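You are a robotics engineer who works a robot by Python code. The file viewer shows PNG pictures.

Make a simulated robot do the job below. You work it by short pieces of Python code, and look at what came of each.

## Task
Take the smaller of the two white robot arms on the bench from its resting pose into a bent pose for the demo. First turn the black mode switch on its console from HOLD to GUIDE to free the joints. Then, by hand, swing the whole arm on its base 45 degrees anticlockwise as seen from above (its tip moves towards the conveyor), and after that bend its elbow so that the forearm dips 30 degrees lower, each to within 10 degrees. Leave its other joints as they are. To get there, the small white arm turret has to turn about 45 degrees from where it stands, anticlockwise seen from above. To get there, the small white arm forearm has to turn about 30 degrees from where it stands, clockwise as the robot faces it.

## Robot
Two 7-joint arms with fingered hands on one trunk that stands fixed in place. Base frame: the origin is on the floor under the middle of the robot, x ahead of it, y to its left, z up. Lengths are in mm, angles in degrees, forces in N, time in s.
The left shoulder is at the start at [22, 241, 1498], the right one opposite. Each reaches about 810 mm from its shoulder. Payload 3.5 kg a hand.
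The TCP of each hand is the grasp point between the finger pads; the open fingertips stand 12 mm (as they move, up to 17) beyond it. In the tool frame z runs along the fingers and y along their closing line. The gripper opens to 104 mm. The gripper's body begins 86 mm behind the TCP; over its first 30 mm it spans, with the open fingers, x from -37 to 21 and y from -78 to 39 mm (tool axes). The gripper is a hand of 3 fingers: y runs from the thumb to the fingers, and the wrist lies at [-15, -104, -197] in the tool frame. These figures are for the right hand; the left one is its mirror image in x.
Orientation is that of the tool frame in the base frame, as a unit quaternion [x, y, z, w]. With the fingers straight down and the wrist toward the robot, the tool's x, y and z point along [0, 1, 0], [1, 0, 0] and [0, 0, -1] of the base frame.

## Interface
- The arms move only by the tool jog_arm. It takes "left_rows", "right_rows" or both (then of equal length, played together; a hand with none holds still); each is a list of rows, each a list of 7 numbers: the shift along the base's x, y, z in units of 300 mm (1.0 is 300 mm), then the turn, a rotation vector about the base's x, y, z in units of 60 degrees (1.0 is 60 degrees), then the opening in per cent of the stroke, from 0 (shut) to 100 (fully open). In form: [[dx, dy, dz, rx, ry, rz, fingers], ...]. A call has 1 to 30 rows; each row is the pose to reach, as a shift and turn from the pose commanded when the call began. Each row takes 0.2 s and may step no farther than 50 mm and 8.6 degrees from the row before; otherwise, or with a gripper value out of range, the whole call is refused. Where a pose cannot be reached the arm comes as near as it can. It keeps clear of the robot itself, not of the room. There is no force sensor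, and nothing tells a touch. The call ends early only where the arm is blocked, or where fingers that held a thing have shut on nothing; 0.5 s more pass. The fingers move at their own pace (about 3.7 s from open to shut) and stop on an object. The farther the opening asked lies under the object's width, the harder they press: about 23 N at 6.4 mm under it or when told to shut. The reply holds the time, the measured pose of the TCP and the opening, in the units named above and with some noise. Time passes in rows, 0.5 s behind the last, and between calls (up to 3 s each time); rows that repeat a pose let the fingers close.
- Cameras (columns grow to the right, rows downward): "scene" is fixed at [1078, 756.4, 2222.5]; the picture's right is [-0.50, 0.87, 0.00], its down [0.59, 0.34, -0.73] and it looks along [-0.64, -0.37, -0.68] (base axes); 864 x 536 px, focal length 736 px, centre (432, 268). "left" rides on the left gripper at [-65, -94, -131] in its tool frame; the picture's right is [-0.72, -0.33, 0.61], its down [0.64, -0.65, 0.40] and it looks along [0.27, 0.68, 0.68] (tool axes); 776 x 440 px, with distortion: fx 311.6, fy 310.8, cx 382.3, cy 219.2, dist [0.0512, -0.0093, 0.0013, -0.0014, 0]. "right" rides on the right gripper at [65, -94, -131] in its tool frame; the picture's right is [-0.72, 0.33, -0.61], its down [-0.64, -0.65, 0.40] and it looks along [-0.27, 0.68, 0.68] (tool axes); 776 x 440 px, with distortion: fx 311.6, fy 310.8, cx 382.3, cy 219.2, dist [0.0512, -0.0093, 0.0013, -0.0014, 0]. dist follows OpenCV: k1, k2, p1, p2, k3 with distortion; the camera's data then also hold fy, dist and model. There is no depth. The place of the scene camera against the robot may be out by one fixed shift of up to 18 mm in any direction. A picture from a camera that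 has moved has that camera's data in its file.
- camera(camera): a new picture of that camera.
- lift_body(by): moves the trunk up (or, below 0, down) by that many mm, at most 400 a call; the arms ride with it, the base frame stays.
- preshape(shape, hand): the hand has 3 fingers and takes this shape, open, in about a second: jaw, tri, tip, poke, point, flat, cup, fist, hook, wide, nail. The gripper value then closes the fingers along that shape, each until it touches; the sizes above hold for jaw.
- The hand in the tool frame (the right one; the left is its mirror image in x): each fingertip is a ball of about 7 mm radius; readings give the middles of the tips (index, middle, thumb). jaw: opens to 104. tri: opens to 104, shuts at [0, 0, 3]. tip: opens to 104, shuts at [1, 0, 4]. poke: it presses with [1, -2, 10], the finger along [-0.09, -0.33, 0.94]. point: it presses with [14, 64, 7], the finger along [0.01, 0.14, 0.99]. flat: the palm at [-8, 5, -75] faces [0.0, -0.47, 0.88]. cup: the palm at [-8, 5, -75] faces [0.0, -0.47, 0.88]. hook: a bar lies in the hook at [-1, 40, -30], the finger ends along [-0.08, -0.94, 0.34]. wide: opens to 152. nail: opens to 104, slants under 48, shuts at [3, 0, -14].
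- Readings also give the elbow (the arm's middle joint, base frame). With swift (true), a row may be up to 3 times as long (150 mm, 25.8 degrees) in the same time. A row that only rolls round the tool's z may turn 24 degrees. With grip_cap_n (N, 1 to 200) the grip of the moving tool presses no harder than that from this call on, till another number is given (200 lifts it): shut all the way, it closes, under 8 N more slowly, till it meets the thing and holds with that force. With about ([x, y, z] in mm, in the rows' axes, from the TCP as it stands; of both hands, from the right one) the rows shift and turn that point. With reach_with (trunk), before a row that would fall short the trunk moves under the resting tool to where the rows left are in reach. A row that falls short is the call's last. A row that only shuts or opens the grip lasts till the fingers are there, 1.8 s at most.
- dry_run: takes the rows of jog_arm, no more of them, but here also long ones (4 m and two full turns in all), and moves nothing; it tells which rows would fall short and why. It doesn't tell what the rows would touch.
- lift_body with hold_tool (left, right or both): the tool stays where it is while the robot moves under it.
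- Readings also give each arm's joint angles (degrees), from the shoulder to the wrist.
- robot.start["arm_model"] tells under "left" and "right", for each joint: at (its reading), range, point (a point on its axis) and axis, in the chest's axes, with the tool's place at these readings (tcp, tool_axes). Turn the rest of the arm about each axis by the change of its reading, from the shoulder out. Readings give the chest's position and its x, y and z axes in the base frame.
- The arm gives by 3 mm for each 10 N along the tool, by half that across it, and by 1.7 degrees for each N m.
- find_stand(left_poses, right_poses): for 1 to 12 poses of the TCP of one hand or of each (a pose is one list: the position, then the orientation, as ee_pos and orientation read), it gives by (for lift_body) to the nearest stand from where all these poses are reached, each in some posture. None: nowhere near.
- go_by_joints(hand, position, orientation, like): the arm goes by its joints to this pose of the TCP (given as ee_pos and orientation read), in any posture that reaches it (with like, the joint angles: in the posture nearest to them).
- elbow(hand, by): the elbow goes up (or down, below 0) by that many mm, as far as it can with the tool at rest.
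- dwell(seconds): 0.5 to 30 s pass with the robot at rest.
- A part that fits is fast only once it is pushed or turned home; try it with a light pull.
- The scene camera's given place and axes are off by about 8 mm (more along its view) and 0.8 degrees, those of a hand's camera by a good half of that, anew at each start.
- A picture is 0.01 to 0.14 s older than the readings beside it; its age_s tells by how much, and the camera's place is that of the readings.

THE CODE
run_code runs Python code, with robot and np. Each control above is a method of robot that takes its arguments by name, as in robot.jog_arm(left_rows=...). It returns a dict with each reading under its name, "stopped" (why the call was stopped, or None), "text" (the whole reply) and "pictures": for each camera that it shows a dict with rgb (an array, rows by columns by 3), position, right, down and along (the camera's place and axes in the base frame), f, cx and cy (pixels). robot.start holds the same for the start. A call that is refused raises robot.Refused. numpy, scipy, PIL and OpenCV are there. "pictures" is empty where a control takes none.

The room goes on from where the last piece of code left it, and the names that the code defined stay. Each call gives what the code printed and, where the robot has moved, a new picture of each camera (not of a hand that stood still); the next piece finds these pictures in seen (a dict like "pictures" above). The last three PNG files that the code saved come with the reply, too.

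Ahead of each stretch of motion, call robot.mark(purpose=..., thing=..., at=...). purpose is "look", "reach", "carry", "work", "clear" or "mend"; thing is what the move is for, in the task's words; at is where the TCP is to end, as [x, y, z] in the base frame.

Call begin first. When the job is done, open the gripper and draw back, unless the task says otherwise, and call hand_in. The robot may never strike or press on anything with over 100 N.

Request:
begin()

```text
The code runs in /workdir/runs/start0.
time: 0.0
left_ee_pos: [369.2, 434.0, 1615.7]
left_orientation: [0.707, 0.707, 0.0, 0.0]
left_opening: 103.2
left_shape: jaw
left_fingertips: [[-5.3, 58.1, 2.9], [10.7, 58.9, 3.0], [0.2, -58.1, 2.1]]
left_joint angles: [4.2, 119.0, 31.3, 90.6, 114.0, -84.8, 15.2]
left_elbow: [36.1, 497.7, 1657.9]
right_ee_pos: [346.0, 12.0, 1630.4]
right_orientation: [0.708, 0.706, 0.0, 0.0]
right_opening: 103.7
right_shape: jaw
right_fingertips: [[6.1, 58.3, 3.1], [-11.3, 59.6, 3.5], [0.3, -58.4, 1.8]]
right_joint angles: [136.8, 9.0, -77.0, 86.1, -81.4, 105.0, -100.6]
right_elbow: [224.2, -261.5, 1721.9]
trunk travel left (down, up): [-592.0, 162.0]
chest position: [1.9, -0.1, 1497.3]
chest axes: [[1.0, -0.0002, -0.0063], [0.0002, 1.0, 0.0], [0.0063, 0.0, 1.0]]
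at 0 s; pictures: scene, right, left
```

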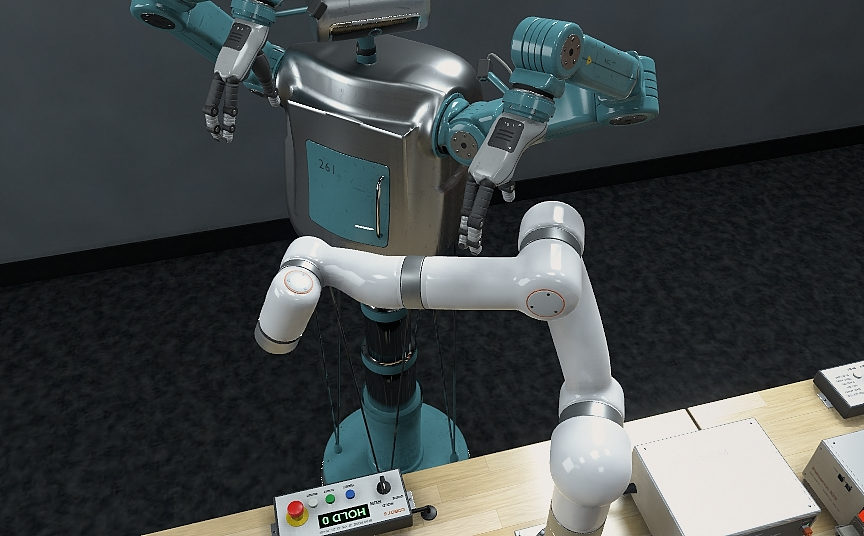

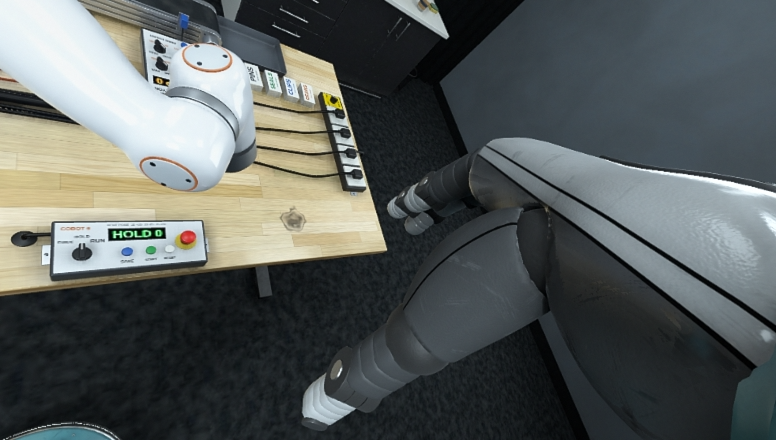

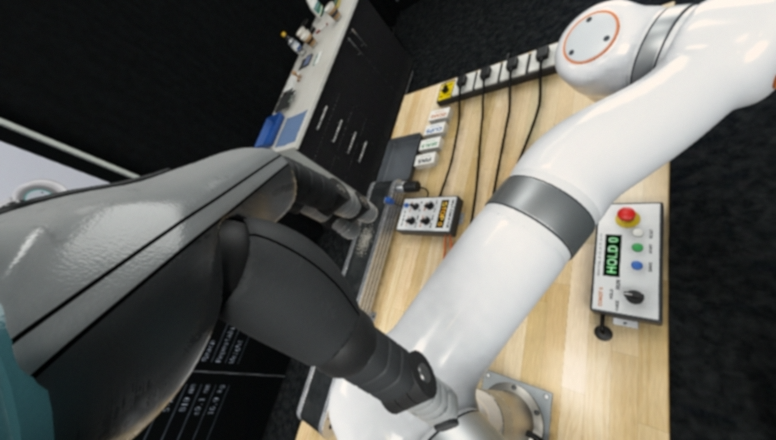

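```python
import numpy as np, cv2
from PIL import Image
S=robot.start
print(S.keys())
for k,v in S.items():
    if k not in ('pictures','text'): print(k, v)
for c,p in S['pictures'].items():
    print(c,{k:(v if k!='rgb' else v.shape) for k,v in p.items()})
    Image.fromarray(p['rgb']).resize((p['rgb'].shape[1]*2,p['rgb'].shape[0]*2),Image.LANCZOS).save(f'{c}0.png')
```

```text
dict_keys(['stopped', 'text', 'time', 'left_ee_pos', 'left_orientation', 'left_opening', 'left_shape', 'left_fingertips', 'left_joint angles', 'left_elbow', 'right_ee_pos', 'right_orientation', 'right_opening', 'right_shape', 'right_fingertips', 'right_joint angles', 'right_elbow', 'trunk travel left (down, up)', 'chest position', 'chest axes', 'pictures', 'arm_model'])
stopped None
time 0.0
left_ee_pos [369.2, 434.0, 1615.7]
left_orientation [0.707, 0.707, 0.0, 0.0]
left_opening 103.2
left_shape jaw
left_fingertips [[-5.3, 58.1, 2.9], [10.7, 58.9, 3.0], [0.2, -58.1, 2.1]]
left_joint angles [4.2, 119.0, 31.3, 90.6, 114.0, -84.8, 15.2]
left_elbow [36.1, 497.7, 1657.9]
right_ee_pos [346.0, 12.0, 1630.4]
right_orientation [0.708, 0.706, 0.0, 0.0]
right_opening 103.7
right_shape jaw
right_fingertips [[6.1, 58.3, 3.1], [-11.3, 59.6, 3.5], [0.3, -58.4, 1.8]]
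right_joint angles [136.8, 9.0, -77.0, 86.1, -81.4, 105.0, -100.6]
right_elbow [224.2, -261.5, 1721.9]
trunk travel left (down, up) [-592.0, 162.0]
chest position [1.9, -0.1, 1497.3]
chest axes [[1.0, -0.0002, -0.0063], [0.0002, 1.0, 0.0], [0.0063, 0.0, 1.0]]
arm_model {'left': {'at': [4.23, 118.98, 31.26, 90.61, 113.97, -84.76, 15.21], 'range': [[-66.0, 170.0], [-23.0, 147.0], [-147.0, 147.0], [2.0, 144.0], [-164.0, 164.0], [-115.0, 115.0], [-172.0, 172.0]], 'point': [[20.0, 173.5, 0.0], [20.0, 240.5, 0.0], [16.8, 319.7, 43.7], [32.7, 497.1, 160.5], [104.9, 499.0, 220.1], [260.0, 449.6, 316.8], [293.4, 449.6, 273.0]], 'axis': [[0.0, -1.0, 0.0], [0.9973, 0.0, 0.0738], [0.0358, -0.8748, -0.4831], [0.5727, 0.4141, -0.7074], [-0.8193, 0.2607, -0.5107], [-0.208, -0.9651, -0.159], [-0.6069, -0.0001, 0.7948]], 'slides': [False, False, False, False, False, False, False], 'tcp': [365.8, 434.5, 120.2], 'tool_axes': [[-0.0006, 1.0, -0.0003], [1.0, 0.0006, 0.0064], [0.0064, -0.0003, -1.0]]}, 'right': {'at': [136.75, 8.97, -76.95, 86.1, -81.4, 104.96, -100.57], 'range': [[-66.0, 170.0], [-23.0, 147.0], [-147.0, 147.0], [2.0, 144.0], [-164.0, 164.0], [-115.0, 115.0], [-172.0, 172.0]], 'point': [[20.0, -173.5, 0.0], [20.0, -240.5, 0.0], [81.2, -254.6, 65.1], [222.4, -259.9, 224.6], [240.6, -181.7, 272.7], [237.9, -1.9, 332.0], [271.3, -1.9, 288.3]], 'axis': [[0.0, -1.0, 0.0], [0.7284, 0.0, -0.6851], [0.6768, -0.1559, 0.7195], [-0.7337, -0.223, 0.6418], [-0.0143, 0.9494, 0.3136], [-0.7813, 0.1851, -0.596], [0.6065, -0.0001, -0.7951]], 'slides': [False, False, False, False, False, False, False], 'tcp': [343.5, 13.2, 135.4], 'tool_axes': [[0.0015, 1.0, 0.001], [1.0, -0.0015, 0.0058], [0.0059, 0.001, -1.0]]}}
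scene {'position': array([1078. ,  756.4, 2222.5]), 'right': array([-0.4997,  0.8662,  0.    ]), 'down': array([ 0.5881,  0.3393, -0.7342]), 'along': array([-0.636 , -0.3669, -0.6789]), 'f': 736.3, 'cx': 432.0, 'cy': 268.0, 'age_s': 0.085, 'rgb': (536, 864, 3)}
right {'position': array([ 253.1,   78.5, 1762.3]), 'right': array([ 0.3246, -0.7211,  0.6121]), 'down': array([-0.6545, -0.6384, -0.405 ]), 'along': array([ 0.6828, -0.2691, -0.6792]), 'f': 311.6, 'cx': 382.3, 'cy': 219.2, 'fy': 310.8, 'dist': array([ 0.0512, -0.0093,  0.0013, -0.0014,  0.    ]), 'model': 'radial', 'age_s': 0.087, 'rgb': (440, 776, 3)}
left {'position': array([ 273.8,  369.5, 1746. ]), 'right': array([-0.3265, -0.7191, -0.6135]), 'down': array([-0.6526,  0.641 , -0.4041]), 'along': array([ 0.6838,  0.2684, -0.6785]), 'f': 311.6, 'cx': 382.3, 'cy': 219.2, 'fy': 310.8, 'dist': array([ 0.0512, -0.0093,  0.0013, -0.0014,  0.    ]), 'model': 'radial', 'age_s': 0.089, 'rgb': (440, 776, 3)}
at 0 s; pictures: scene0.png, right0.png, left0.png
```

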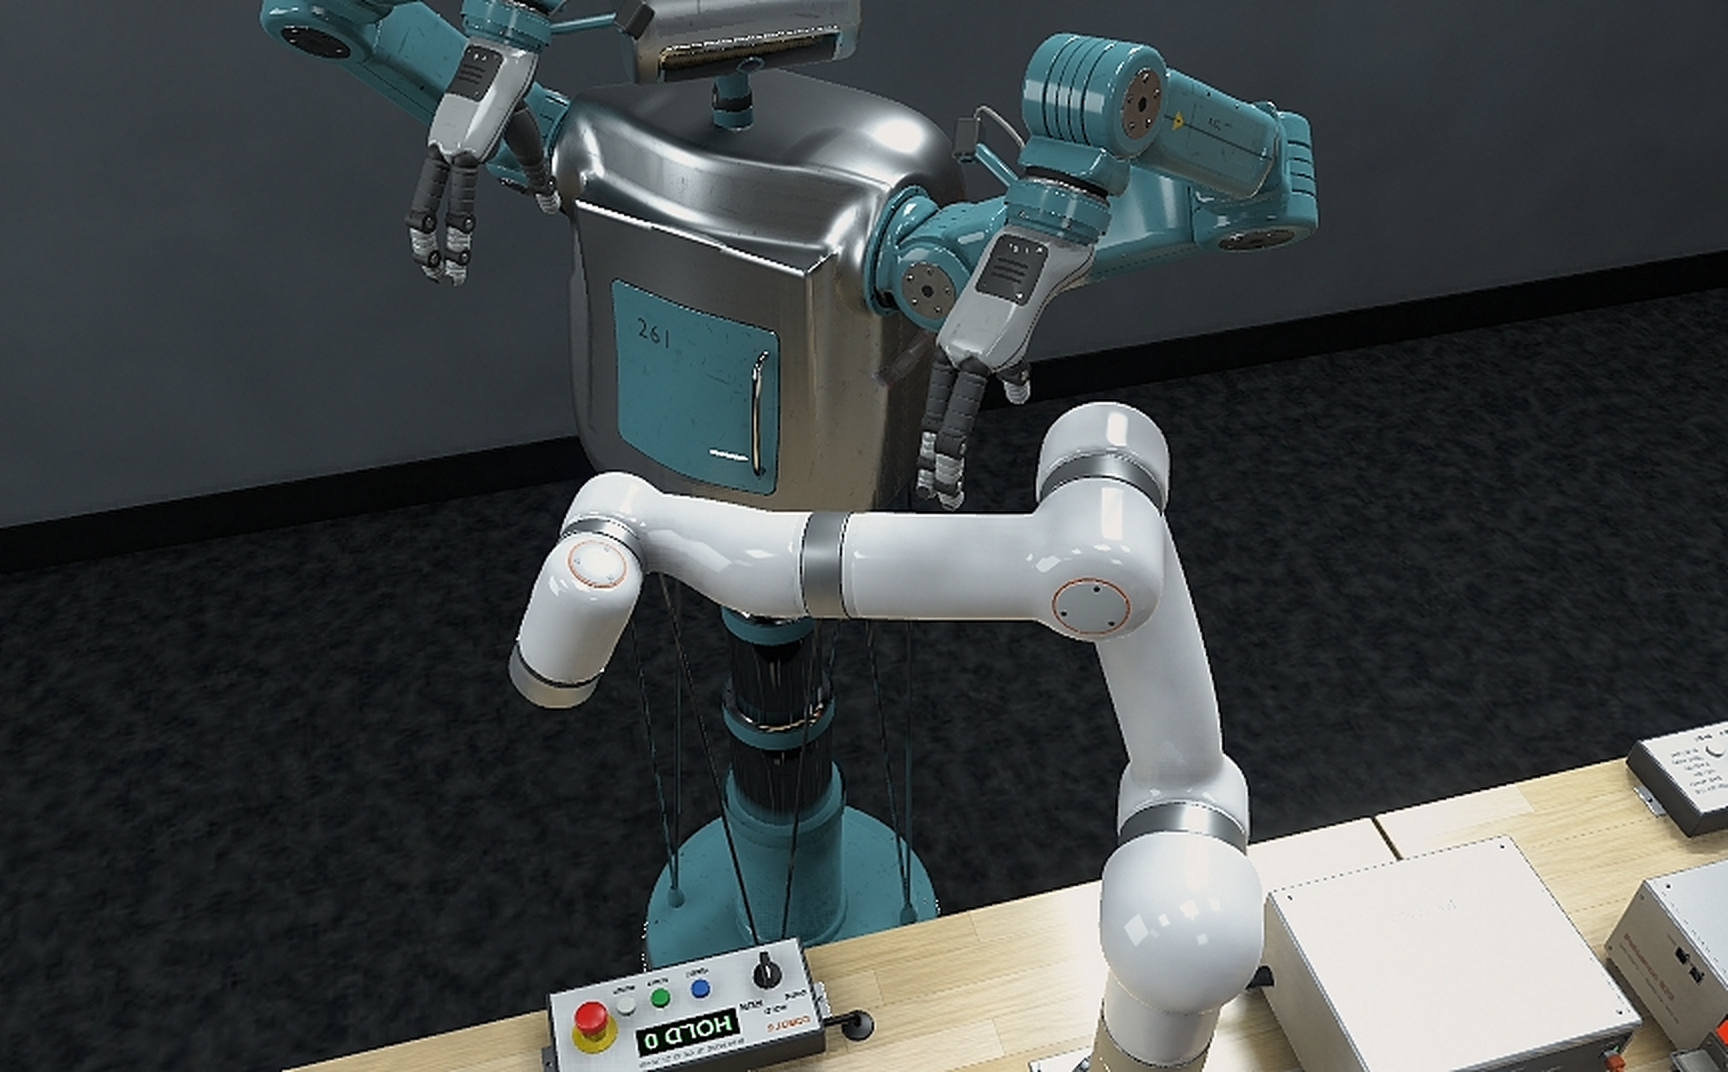

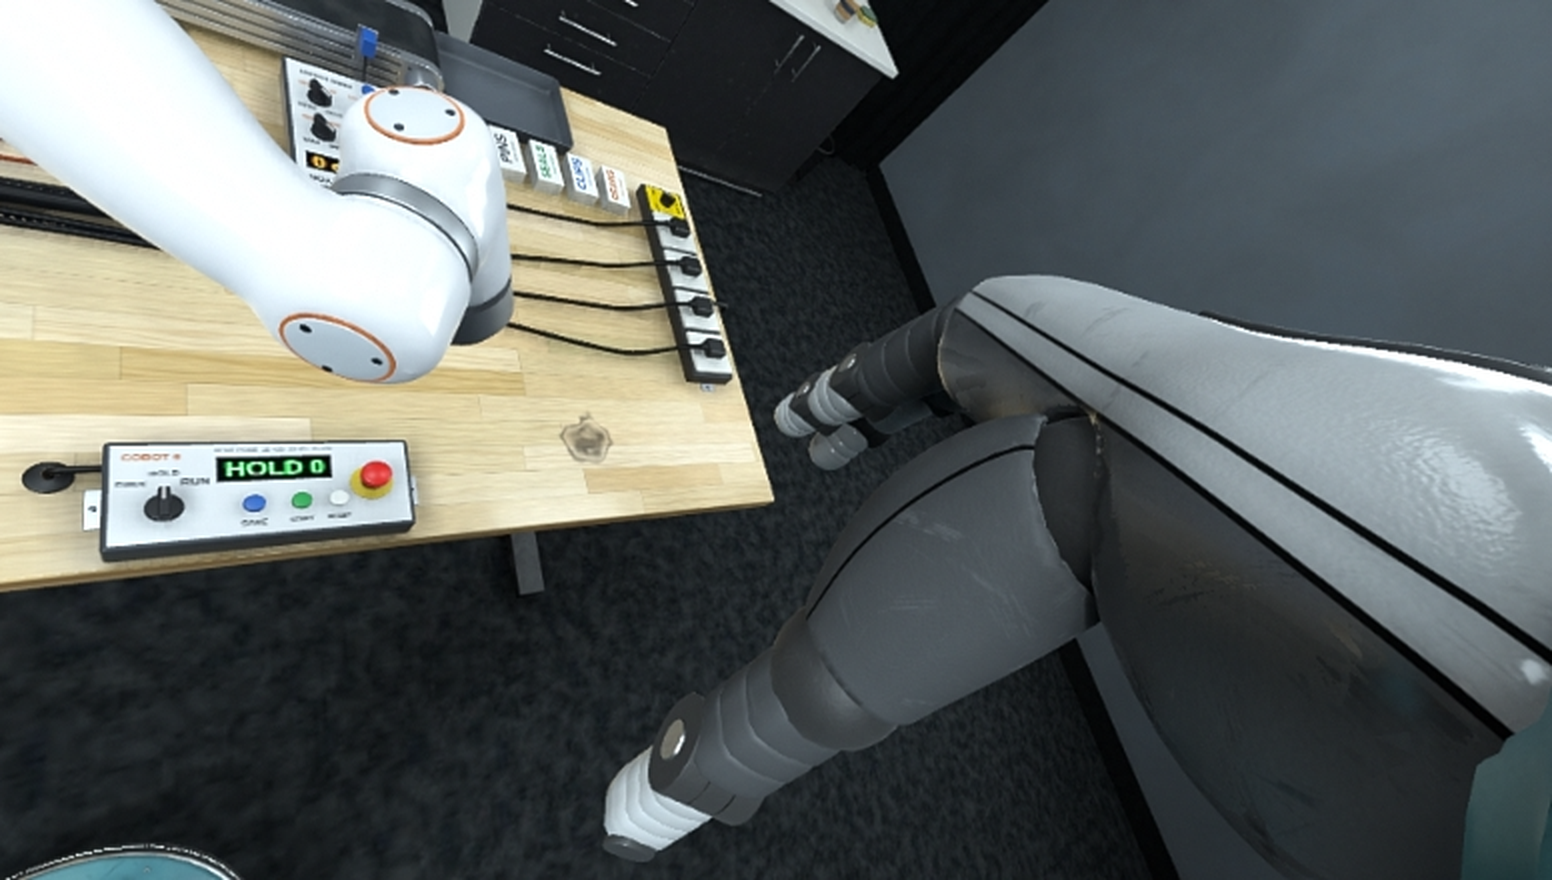

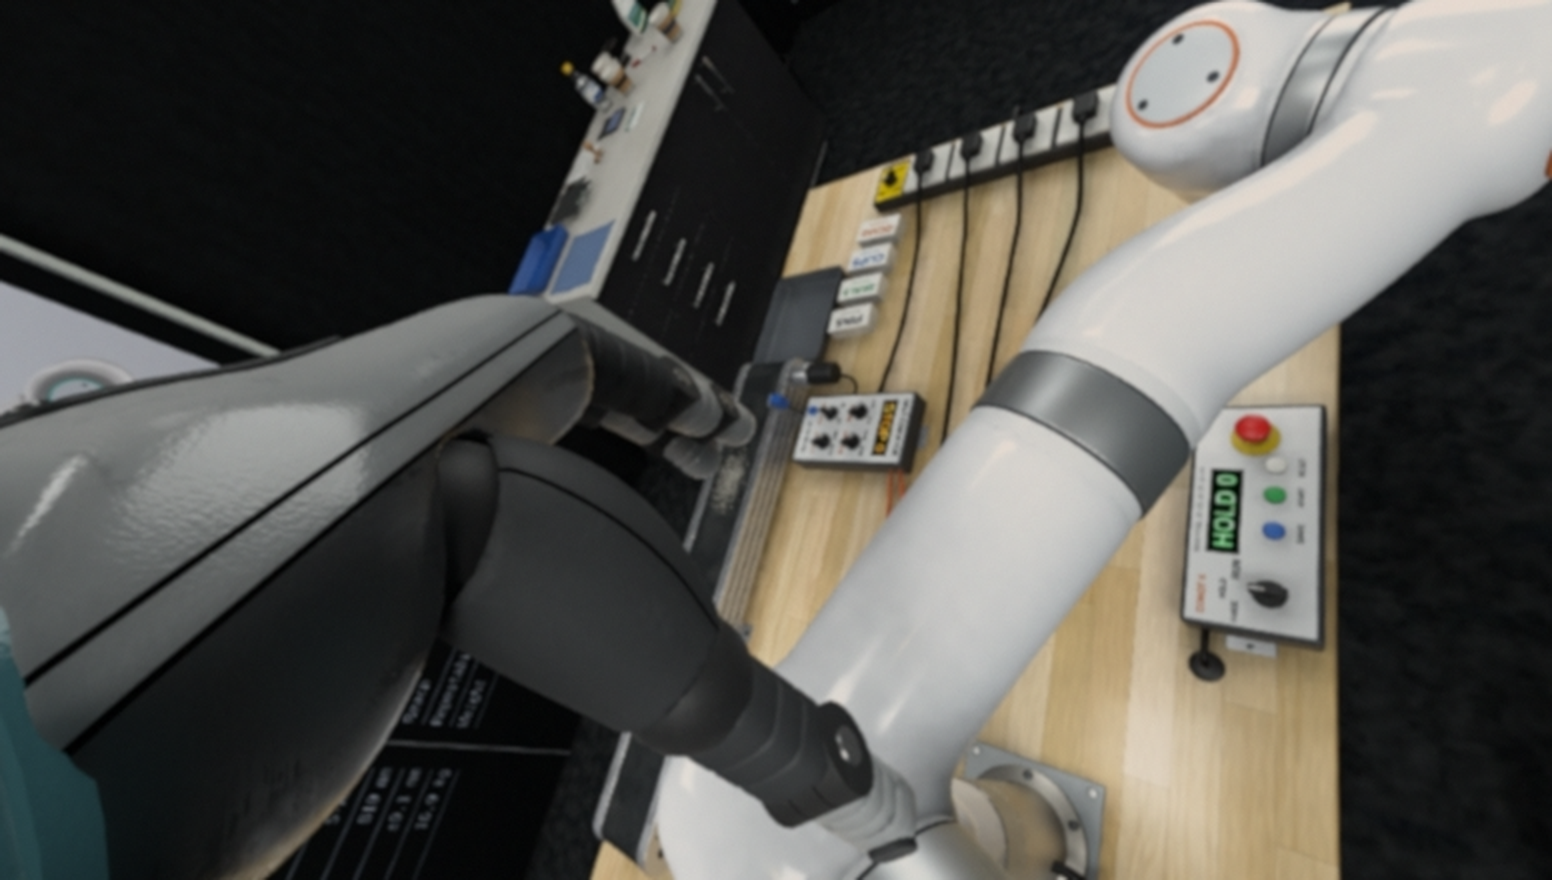

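```python
from scipy.spatial.transform import Rotation as Rot
from scipy.optimize import least_squares
P0=S['pictures']
def ray(p,u,v):
    if 'dist' in p and p['dist'] is not None:
        K=np.array([[p['f'],0,p['cx']],[0,p.get('fy',p['f']),p['cy']],[0,0,1.]])
        x,y=cv2.undistortPointsIter(np.array([[[u,v]]],float),K,np.array(p['dist'],float),None,None,(3,50,1e-9))[0,0]
    else:
        x,y=(u-p['cx'])/p['f'],(v-p['cy'])/p['f']
    d=np.array(p['along'])+x*np.array(p['right'])+y*np.array(p['down'])
    return np.array(p['position'],float),d/np.linalg.norm(d)
def proj(p,X):
    X=np.atleast_2d(X)-np.array(p['position'])
    z=X@np.array(p['along']);x=X@np.array(p['right'])/z;y=X@np.array(p['down'])/z
    if 'dist' in p and p['dist'] is not None:
        k1,k2,p1,p2,k3=p['dist'];r2=x*x+y*y;g=1+k1*r2+k2*r2*r2+k3*r2**3
        x,y=x*g+2*p1*x*y+p2*(r2+2*x*x),y*g+p1*(r2+2*y*y)+2*p2*x*y
    return np.stack([p['cx']+p['f']*x,p['cy']+p.get('fy',p['f'])*y],1)
def tri(obs):
    A=np.zeros((3,3));b=np.zeros(3);R=[]
    for p,u,v in obs:
        o,d=ray(p,u,v);M=np.eye(3)-np.outer(d,d);A+=M;b+=M@o;R.append((o,M))
    X=np.linalg.solve(A,b)
    return X.round(1),[round(float(np.linalg.norm(M@(X-o))),1) for o,M in R]
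def onz(p,u,v,z):
    o,d=ray(p,u,v);return o+d*(z-o[2])/d[2]
def crop(p,x0,y0,x1,y1,s,name,grid=10):
    im=p['rgb'][y0:y1,x0:x1]
    im=cv2.resize(im,None,fx=s,fy=s,interpolation=cv2.INTER_CUBIC).copy()
    if grid:
        for x in range((x0//grid+1)*grid,x1,grid):
            X=int((x-x0+.5)*s);cv2.line(im,(X,0),(X,8),(255,0,0),1)
            if x%(2*grid)==0: cv2.putText(im,str(x),(X-12,20),0,0.4,(255,0,0),1)
        for y in range((y0//grid+1)*grid,y1,grid):
            Y=int((y-y0+.5)*s);cv2.line(im,(0,Y),(8,Y),(255,0,0),1)
            if y%(2*grid)==0: cv2.putText(im,str(y),(10,Y+4),0,0.4,(255,0,0),1)
    Image.fromarray(im).save(name)
sc,ri,le=P0['scene'],P0['right'],P0['left']
print('knob',tri([(sc,383.5,485),(ri,82,251),(le,634,297)]))
print('estop',tri([(sc,295,508),(ri,188,237),(le,626,214)]))
print('blue',tri([(sc,350,494),(ri,127,251),(le,637,265)]))
print('green',tri([(sc,330,498.5),(ri,151,250),(le,637.5,247.5)]))
crop(sc,260,455,450,536,7,'a.png');crop(ri,0,200,220,295,6,'b.png');crop(le,570,190,690,350,6,'c.png')
```

```text
knob (array([454.5, 287.2, 933.3]), [4.6, 8.6, 11.5])
estop (array([588.4, 174.8, 951.1]), [4.1, 6.5, 9.7])
blue (array([500.6, 237.4, 926.1]), [4.9, 8.1, 11.7])
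green (array([528.2, 209.1, 925.3]), [4.6, 7.3, 10.8])
at 0 s; pictures: a.png, b.png, c.png
```

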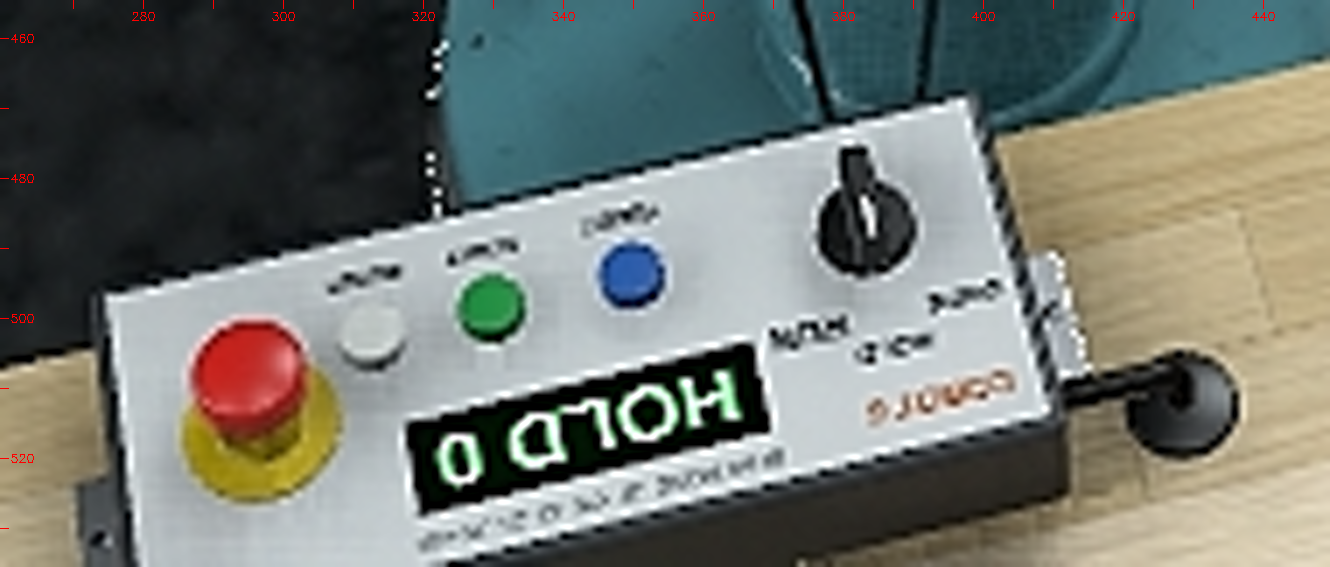

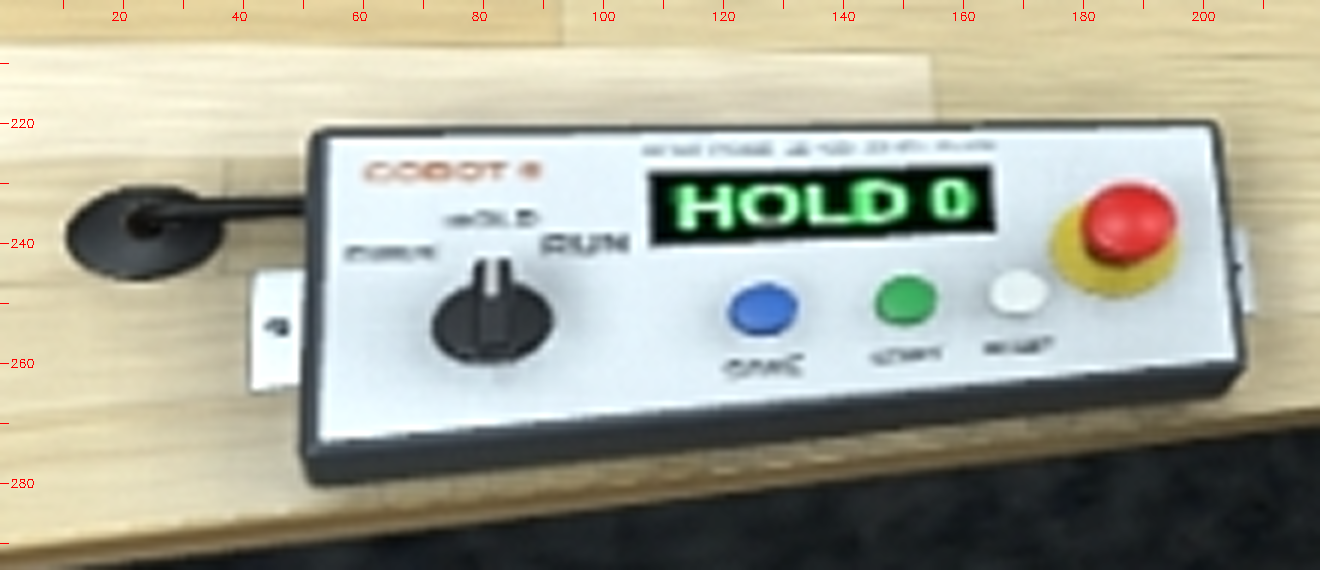

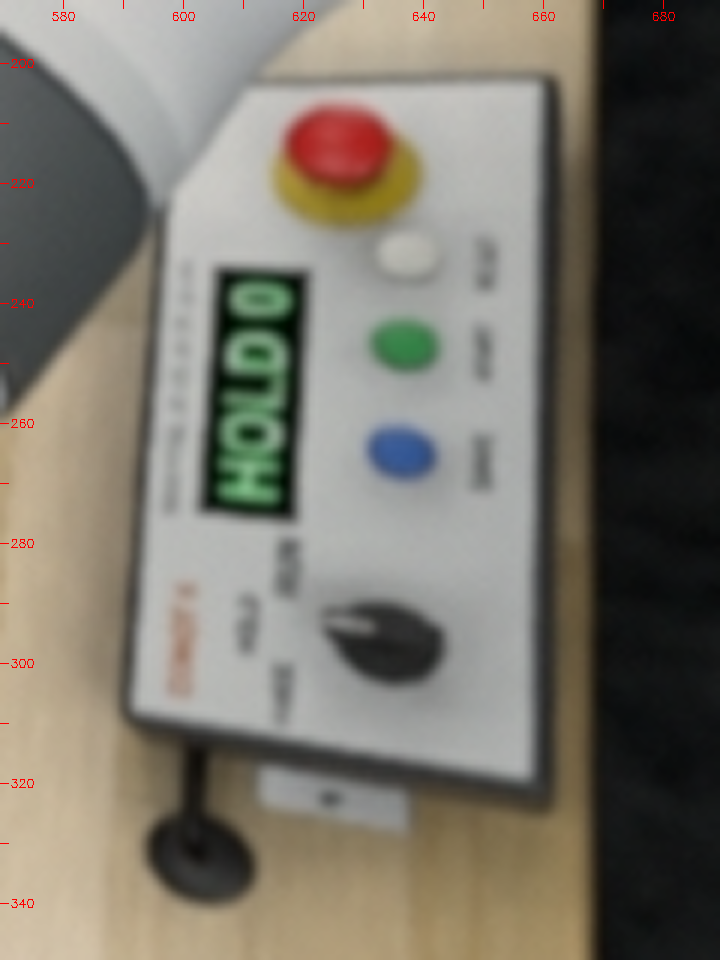

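```python
crop(sc,240,220,440,365,7,'a.png');crop(ri,110,20,290,205,6,'b.png');crop(le,540,0,776,140,6,'c.png')
```

```text
at 0 s; pictures: a.png, b.png, c.png
```

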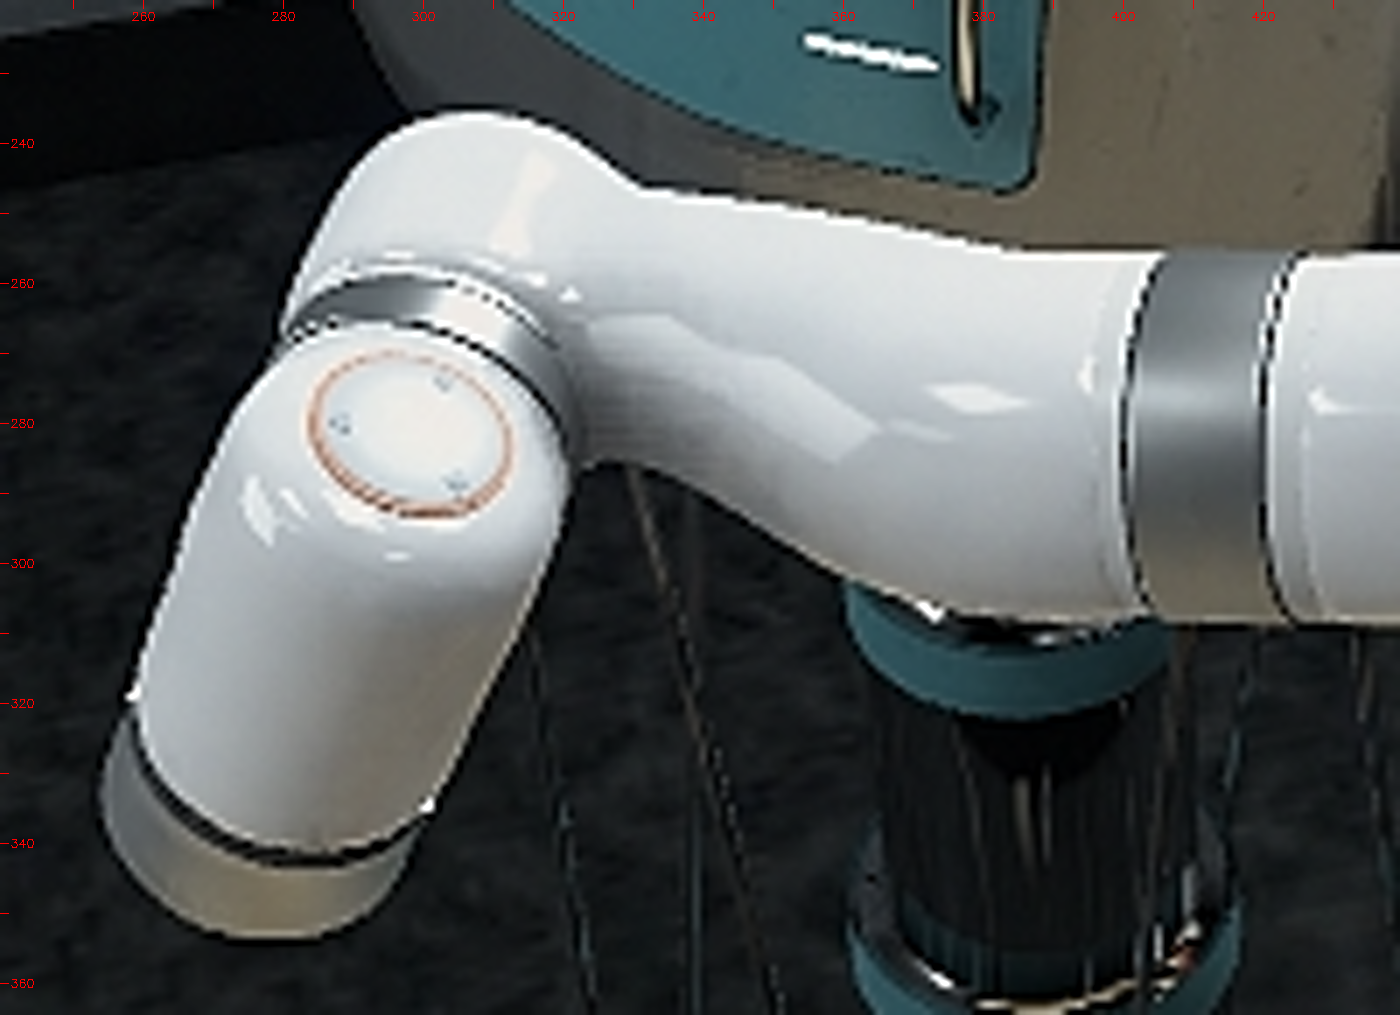

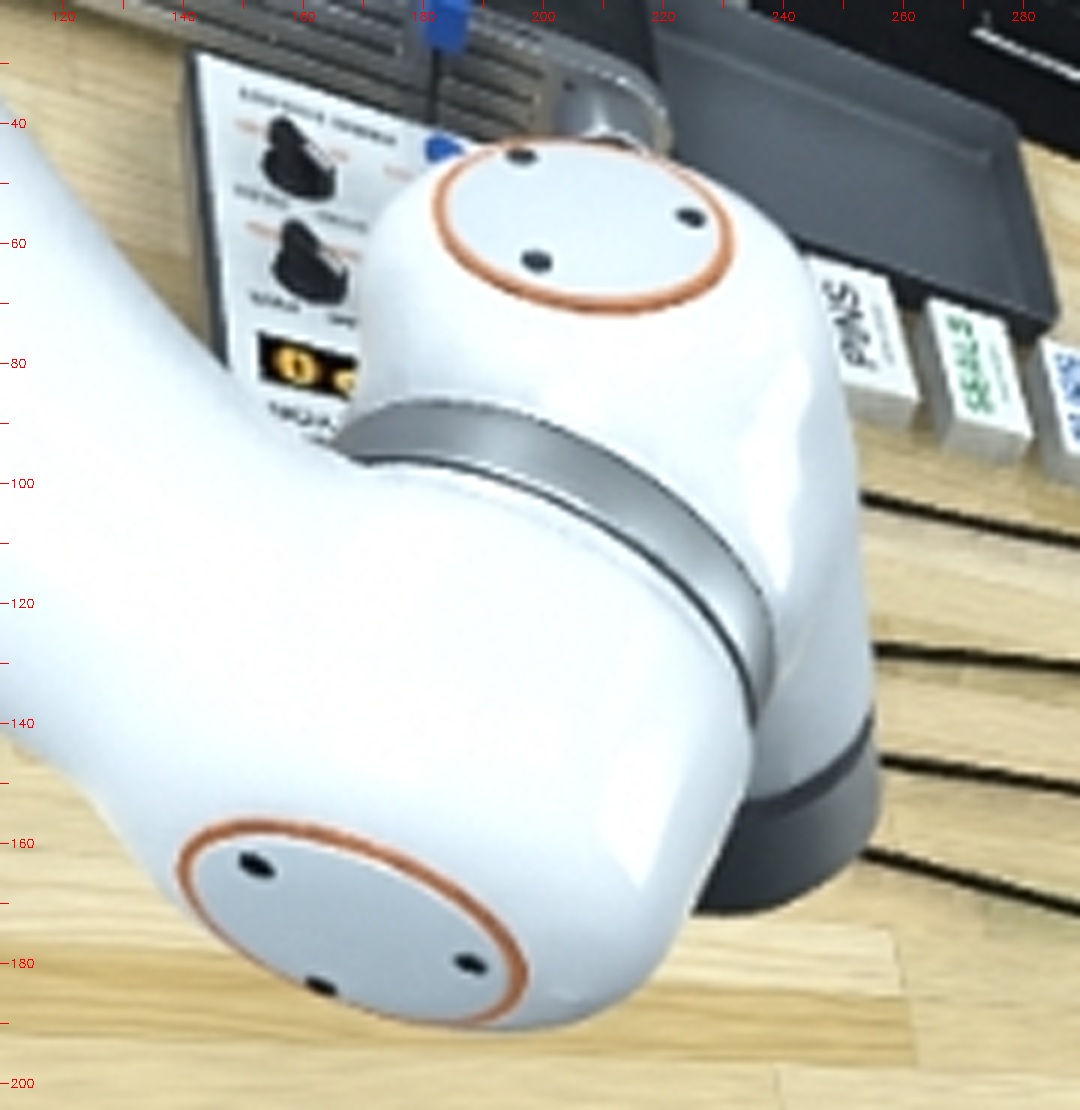

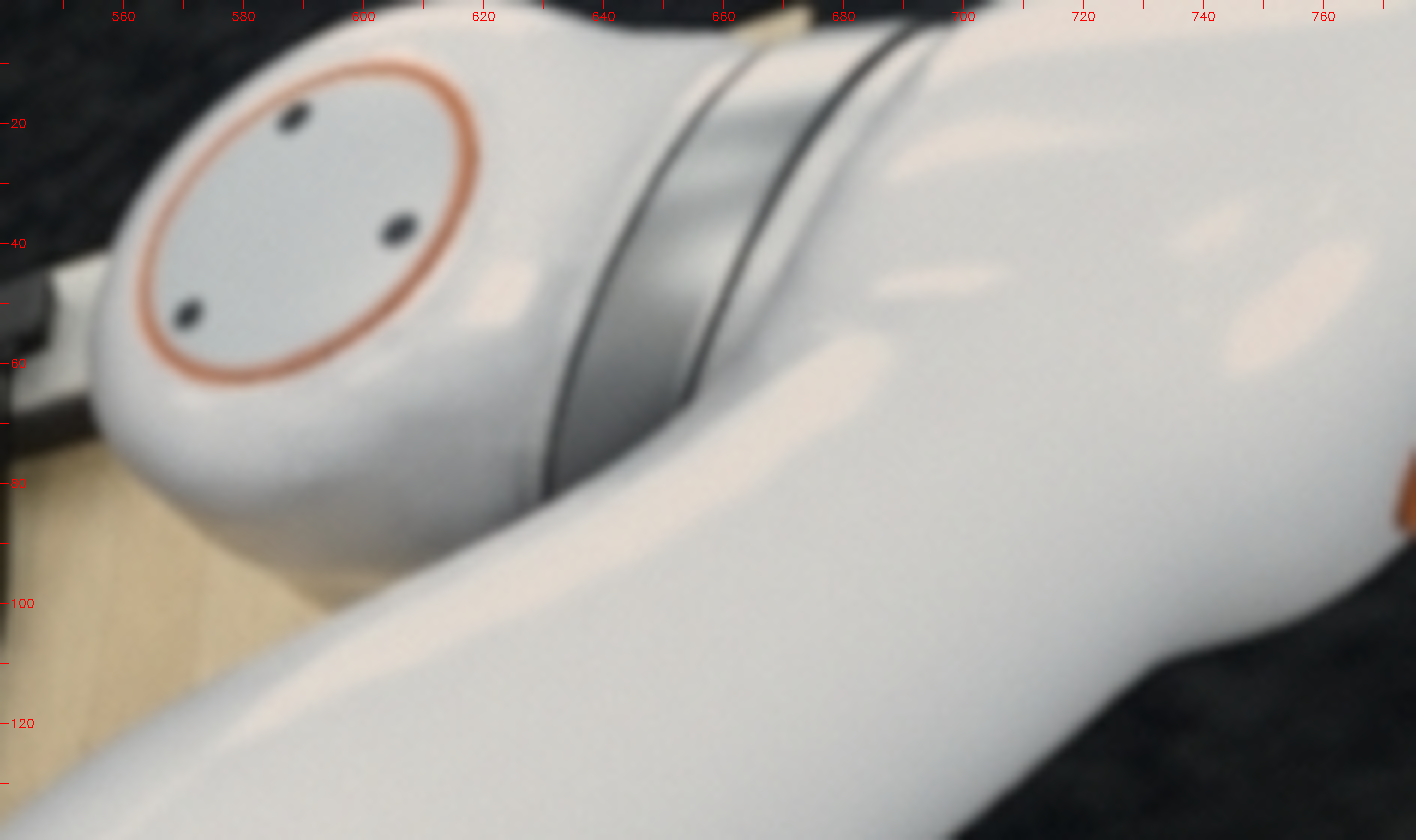

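```python
crop(sc,480,190,640,340,7,'a.png');crop(sc,500,360,680,536,6,'b.png');crop(le,400,330,600,440,7,'c.png')
```

```text
at 0 s; pictures: a.png, b.png, c.png
```

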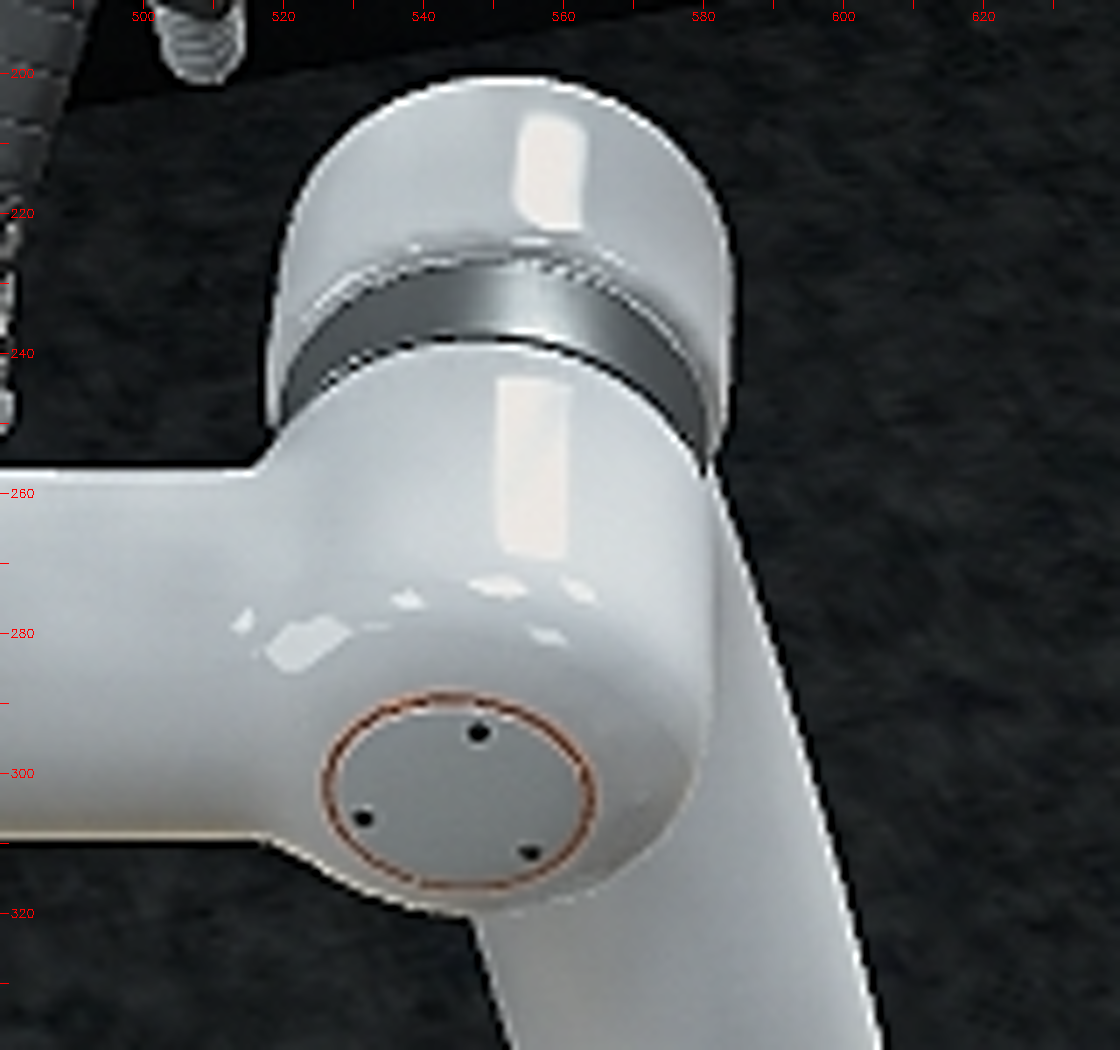

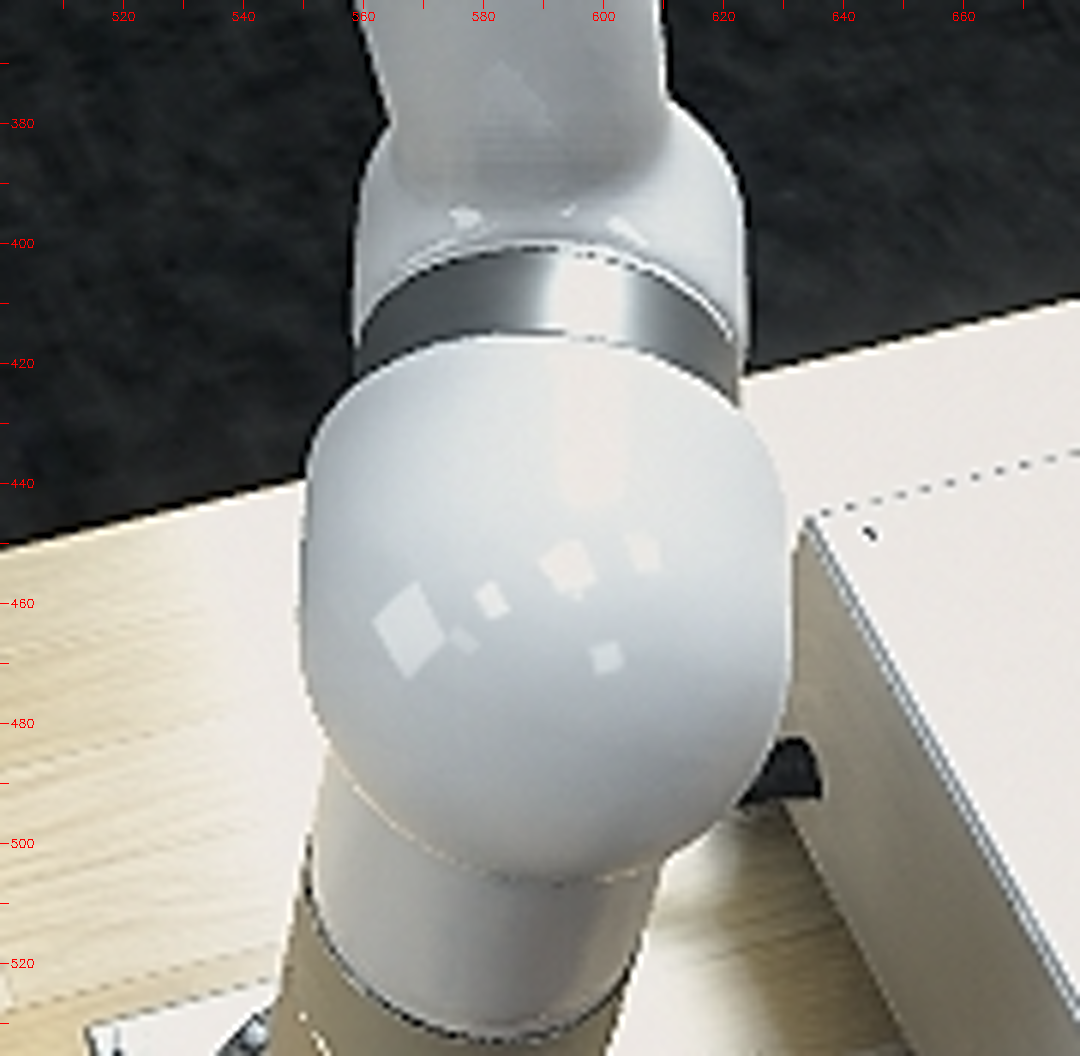

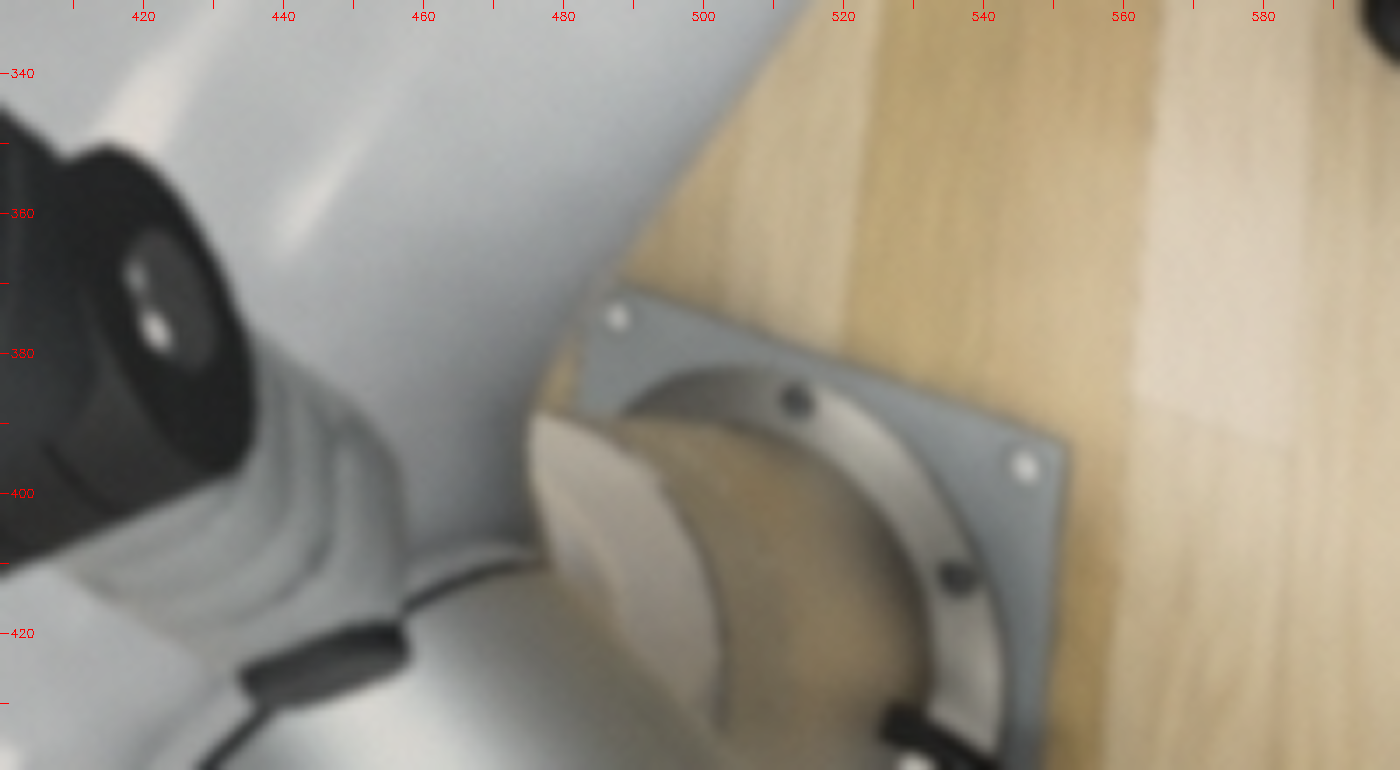

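```python
def tips(r,h):
    R=Rot.from_quat(r[h+'_orientation']);return R.apply(np.array(r[h+'_fingertips']))+np.array(r[h+'_ee_pos'])
for h in('left','right'):
    print(h,proj(sc,tips(S,h)).round(1),proj(P0[h],tips(S,h)).round(1))
crop(sc,190,80,530,265,4,'a.png');crop(ri,230,40,440,260,5,'b.png');crop(le,380,30,570,250,5,'c.png')
```

```text
left [[464.1 232.1]
 [474.8 236.5]
 [507.2 186.2]] [[366.1 206.8]
 [349.6 221.2]
 [435.9 387.4]]
right [[229.8 128. ]
 [220.5 125.5]
 [276.2  92.4]] [[397.2 210.9]
 [415.1 226.1]
 [326.9 395.9]]
at 0 s; pictures: a.png, b.png, c.png
```

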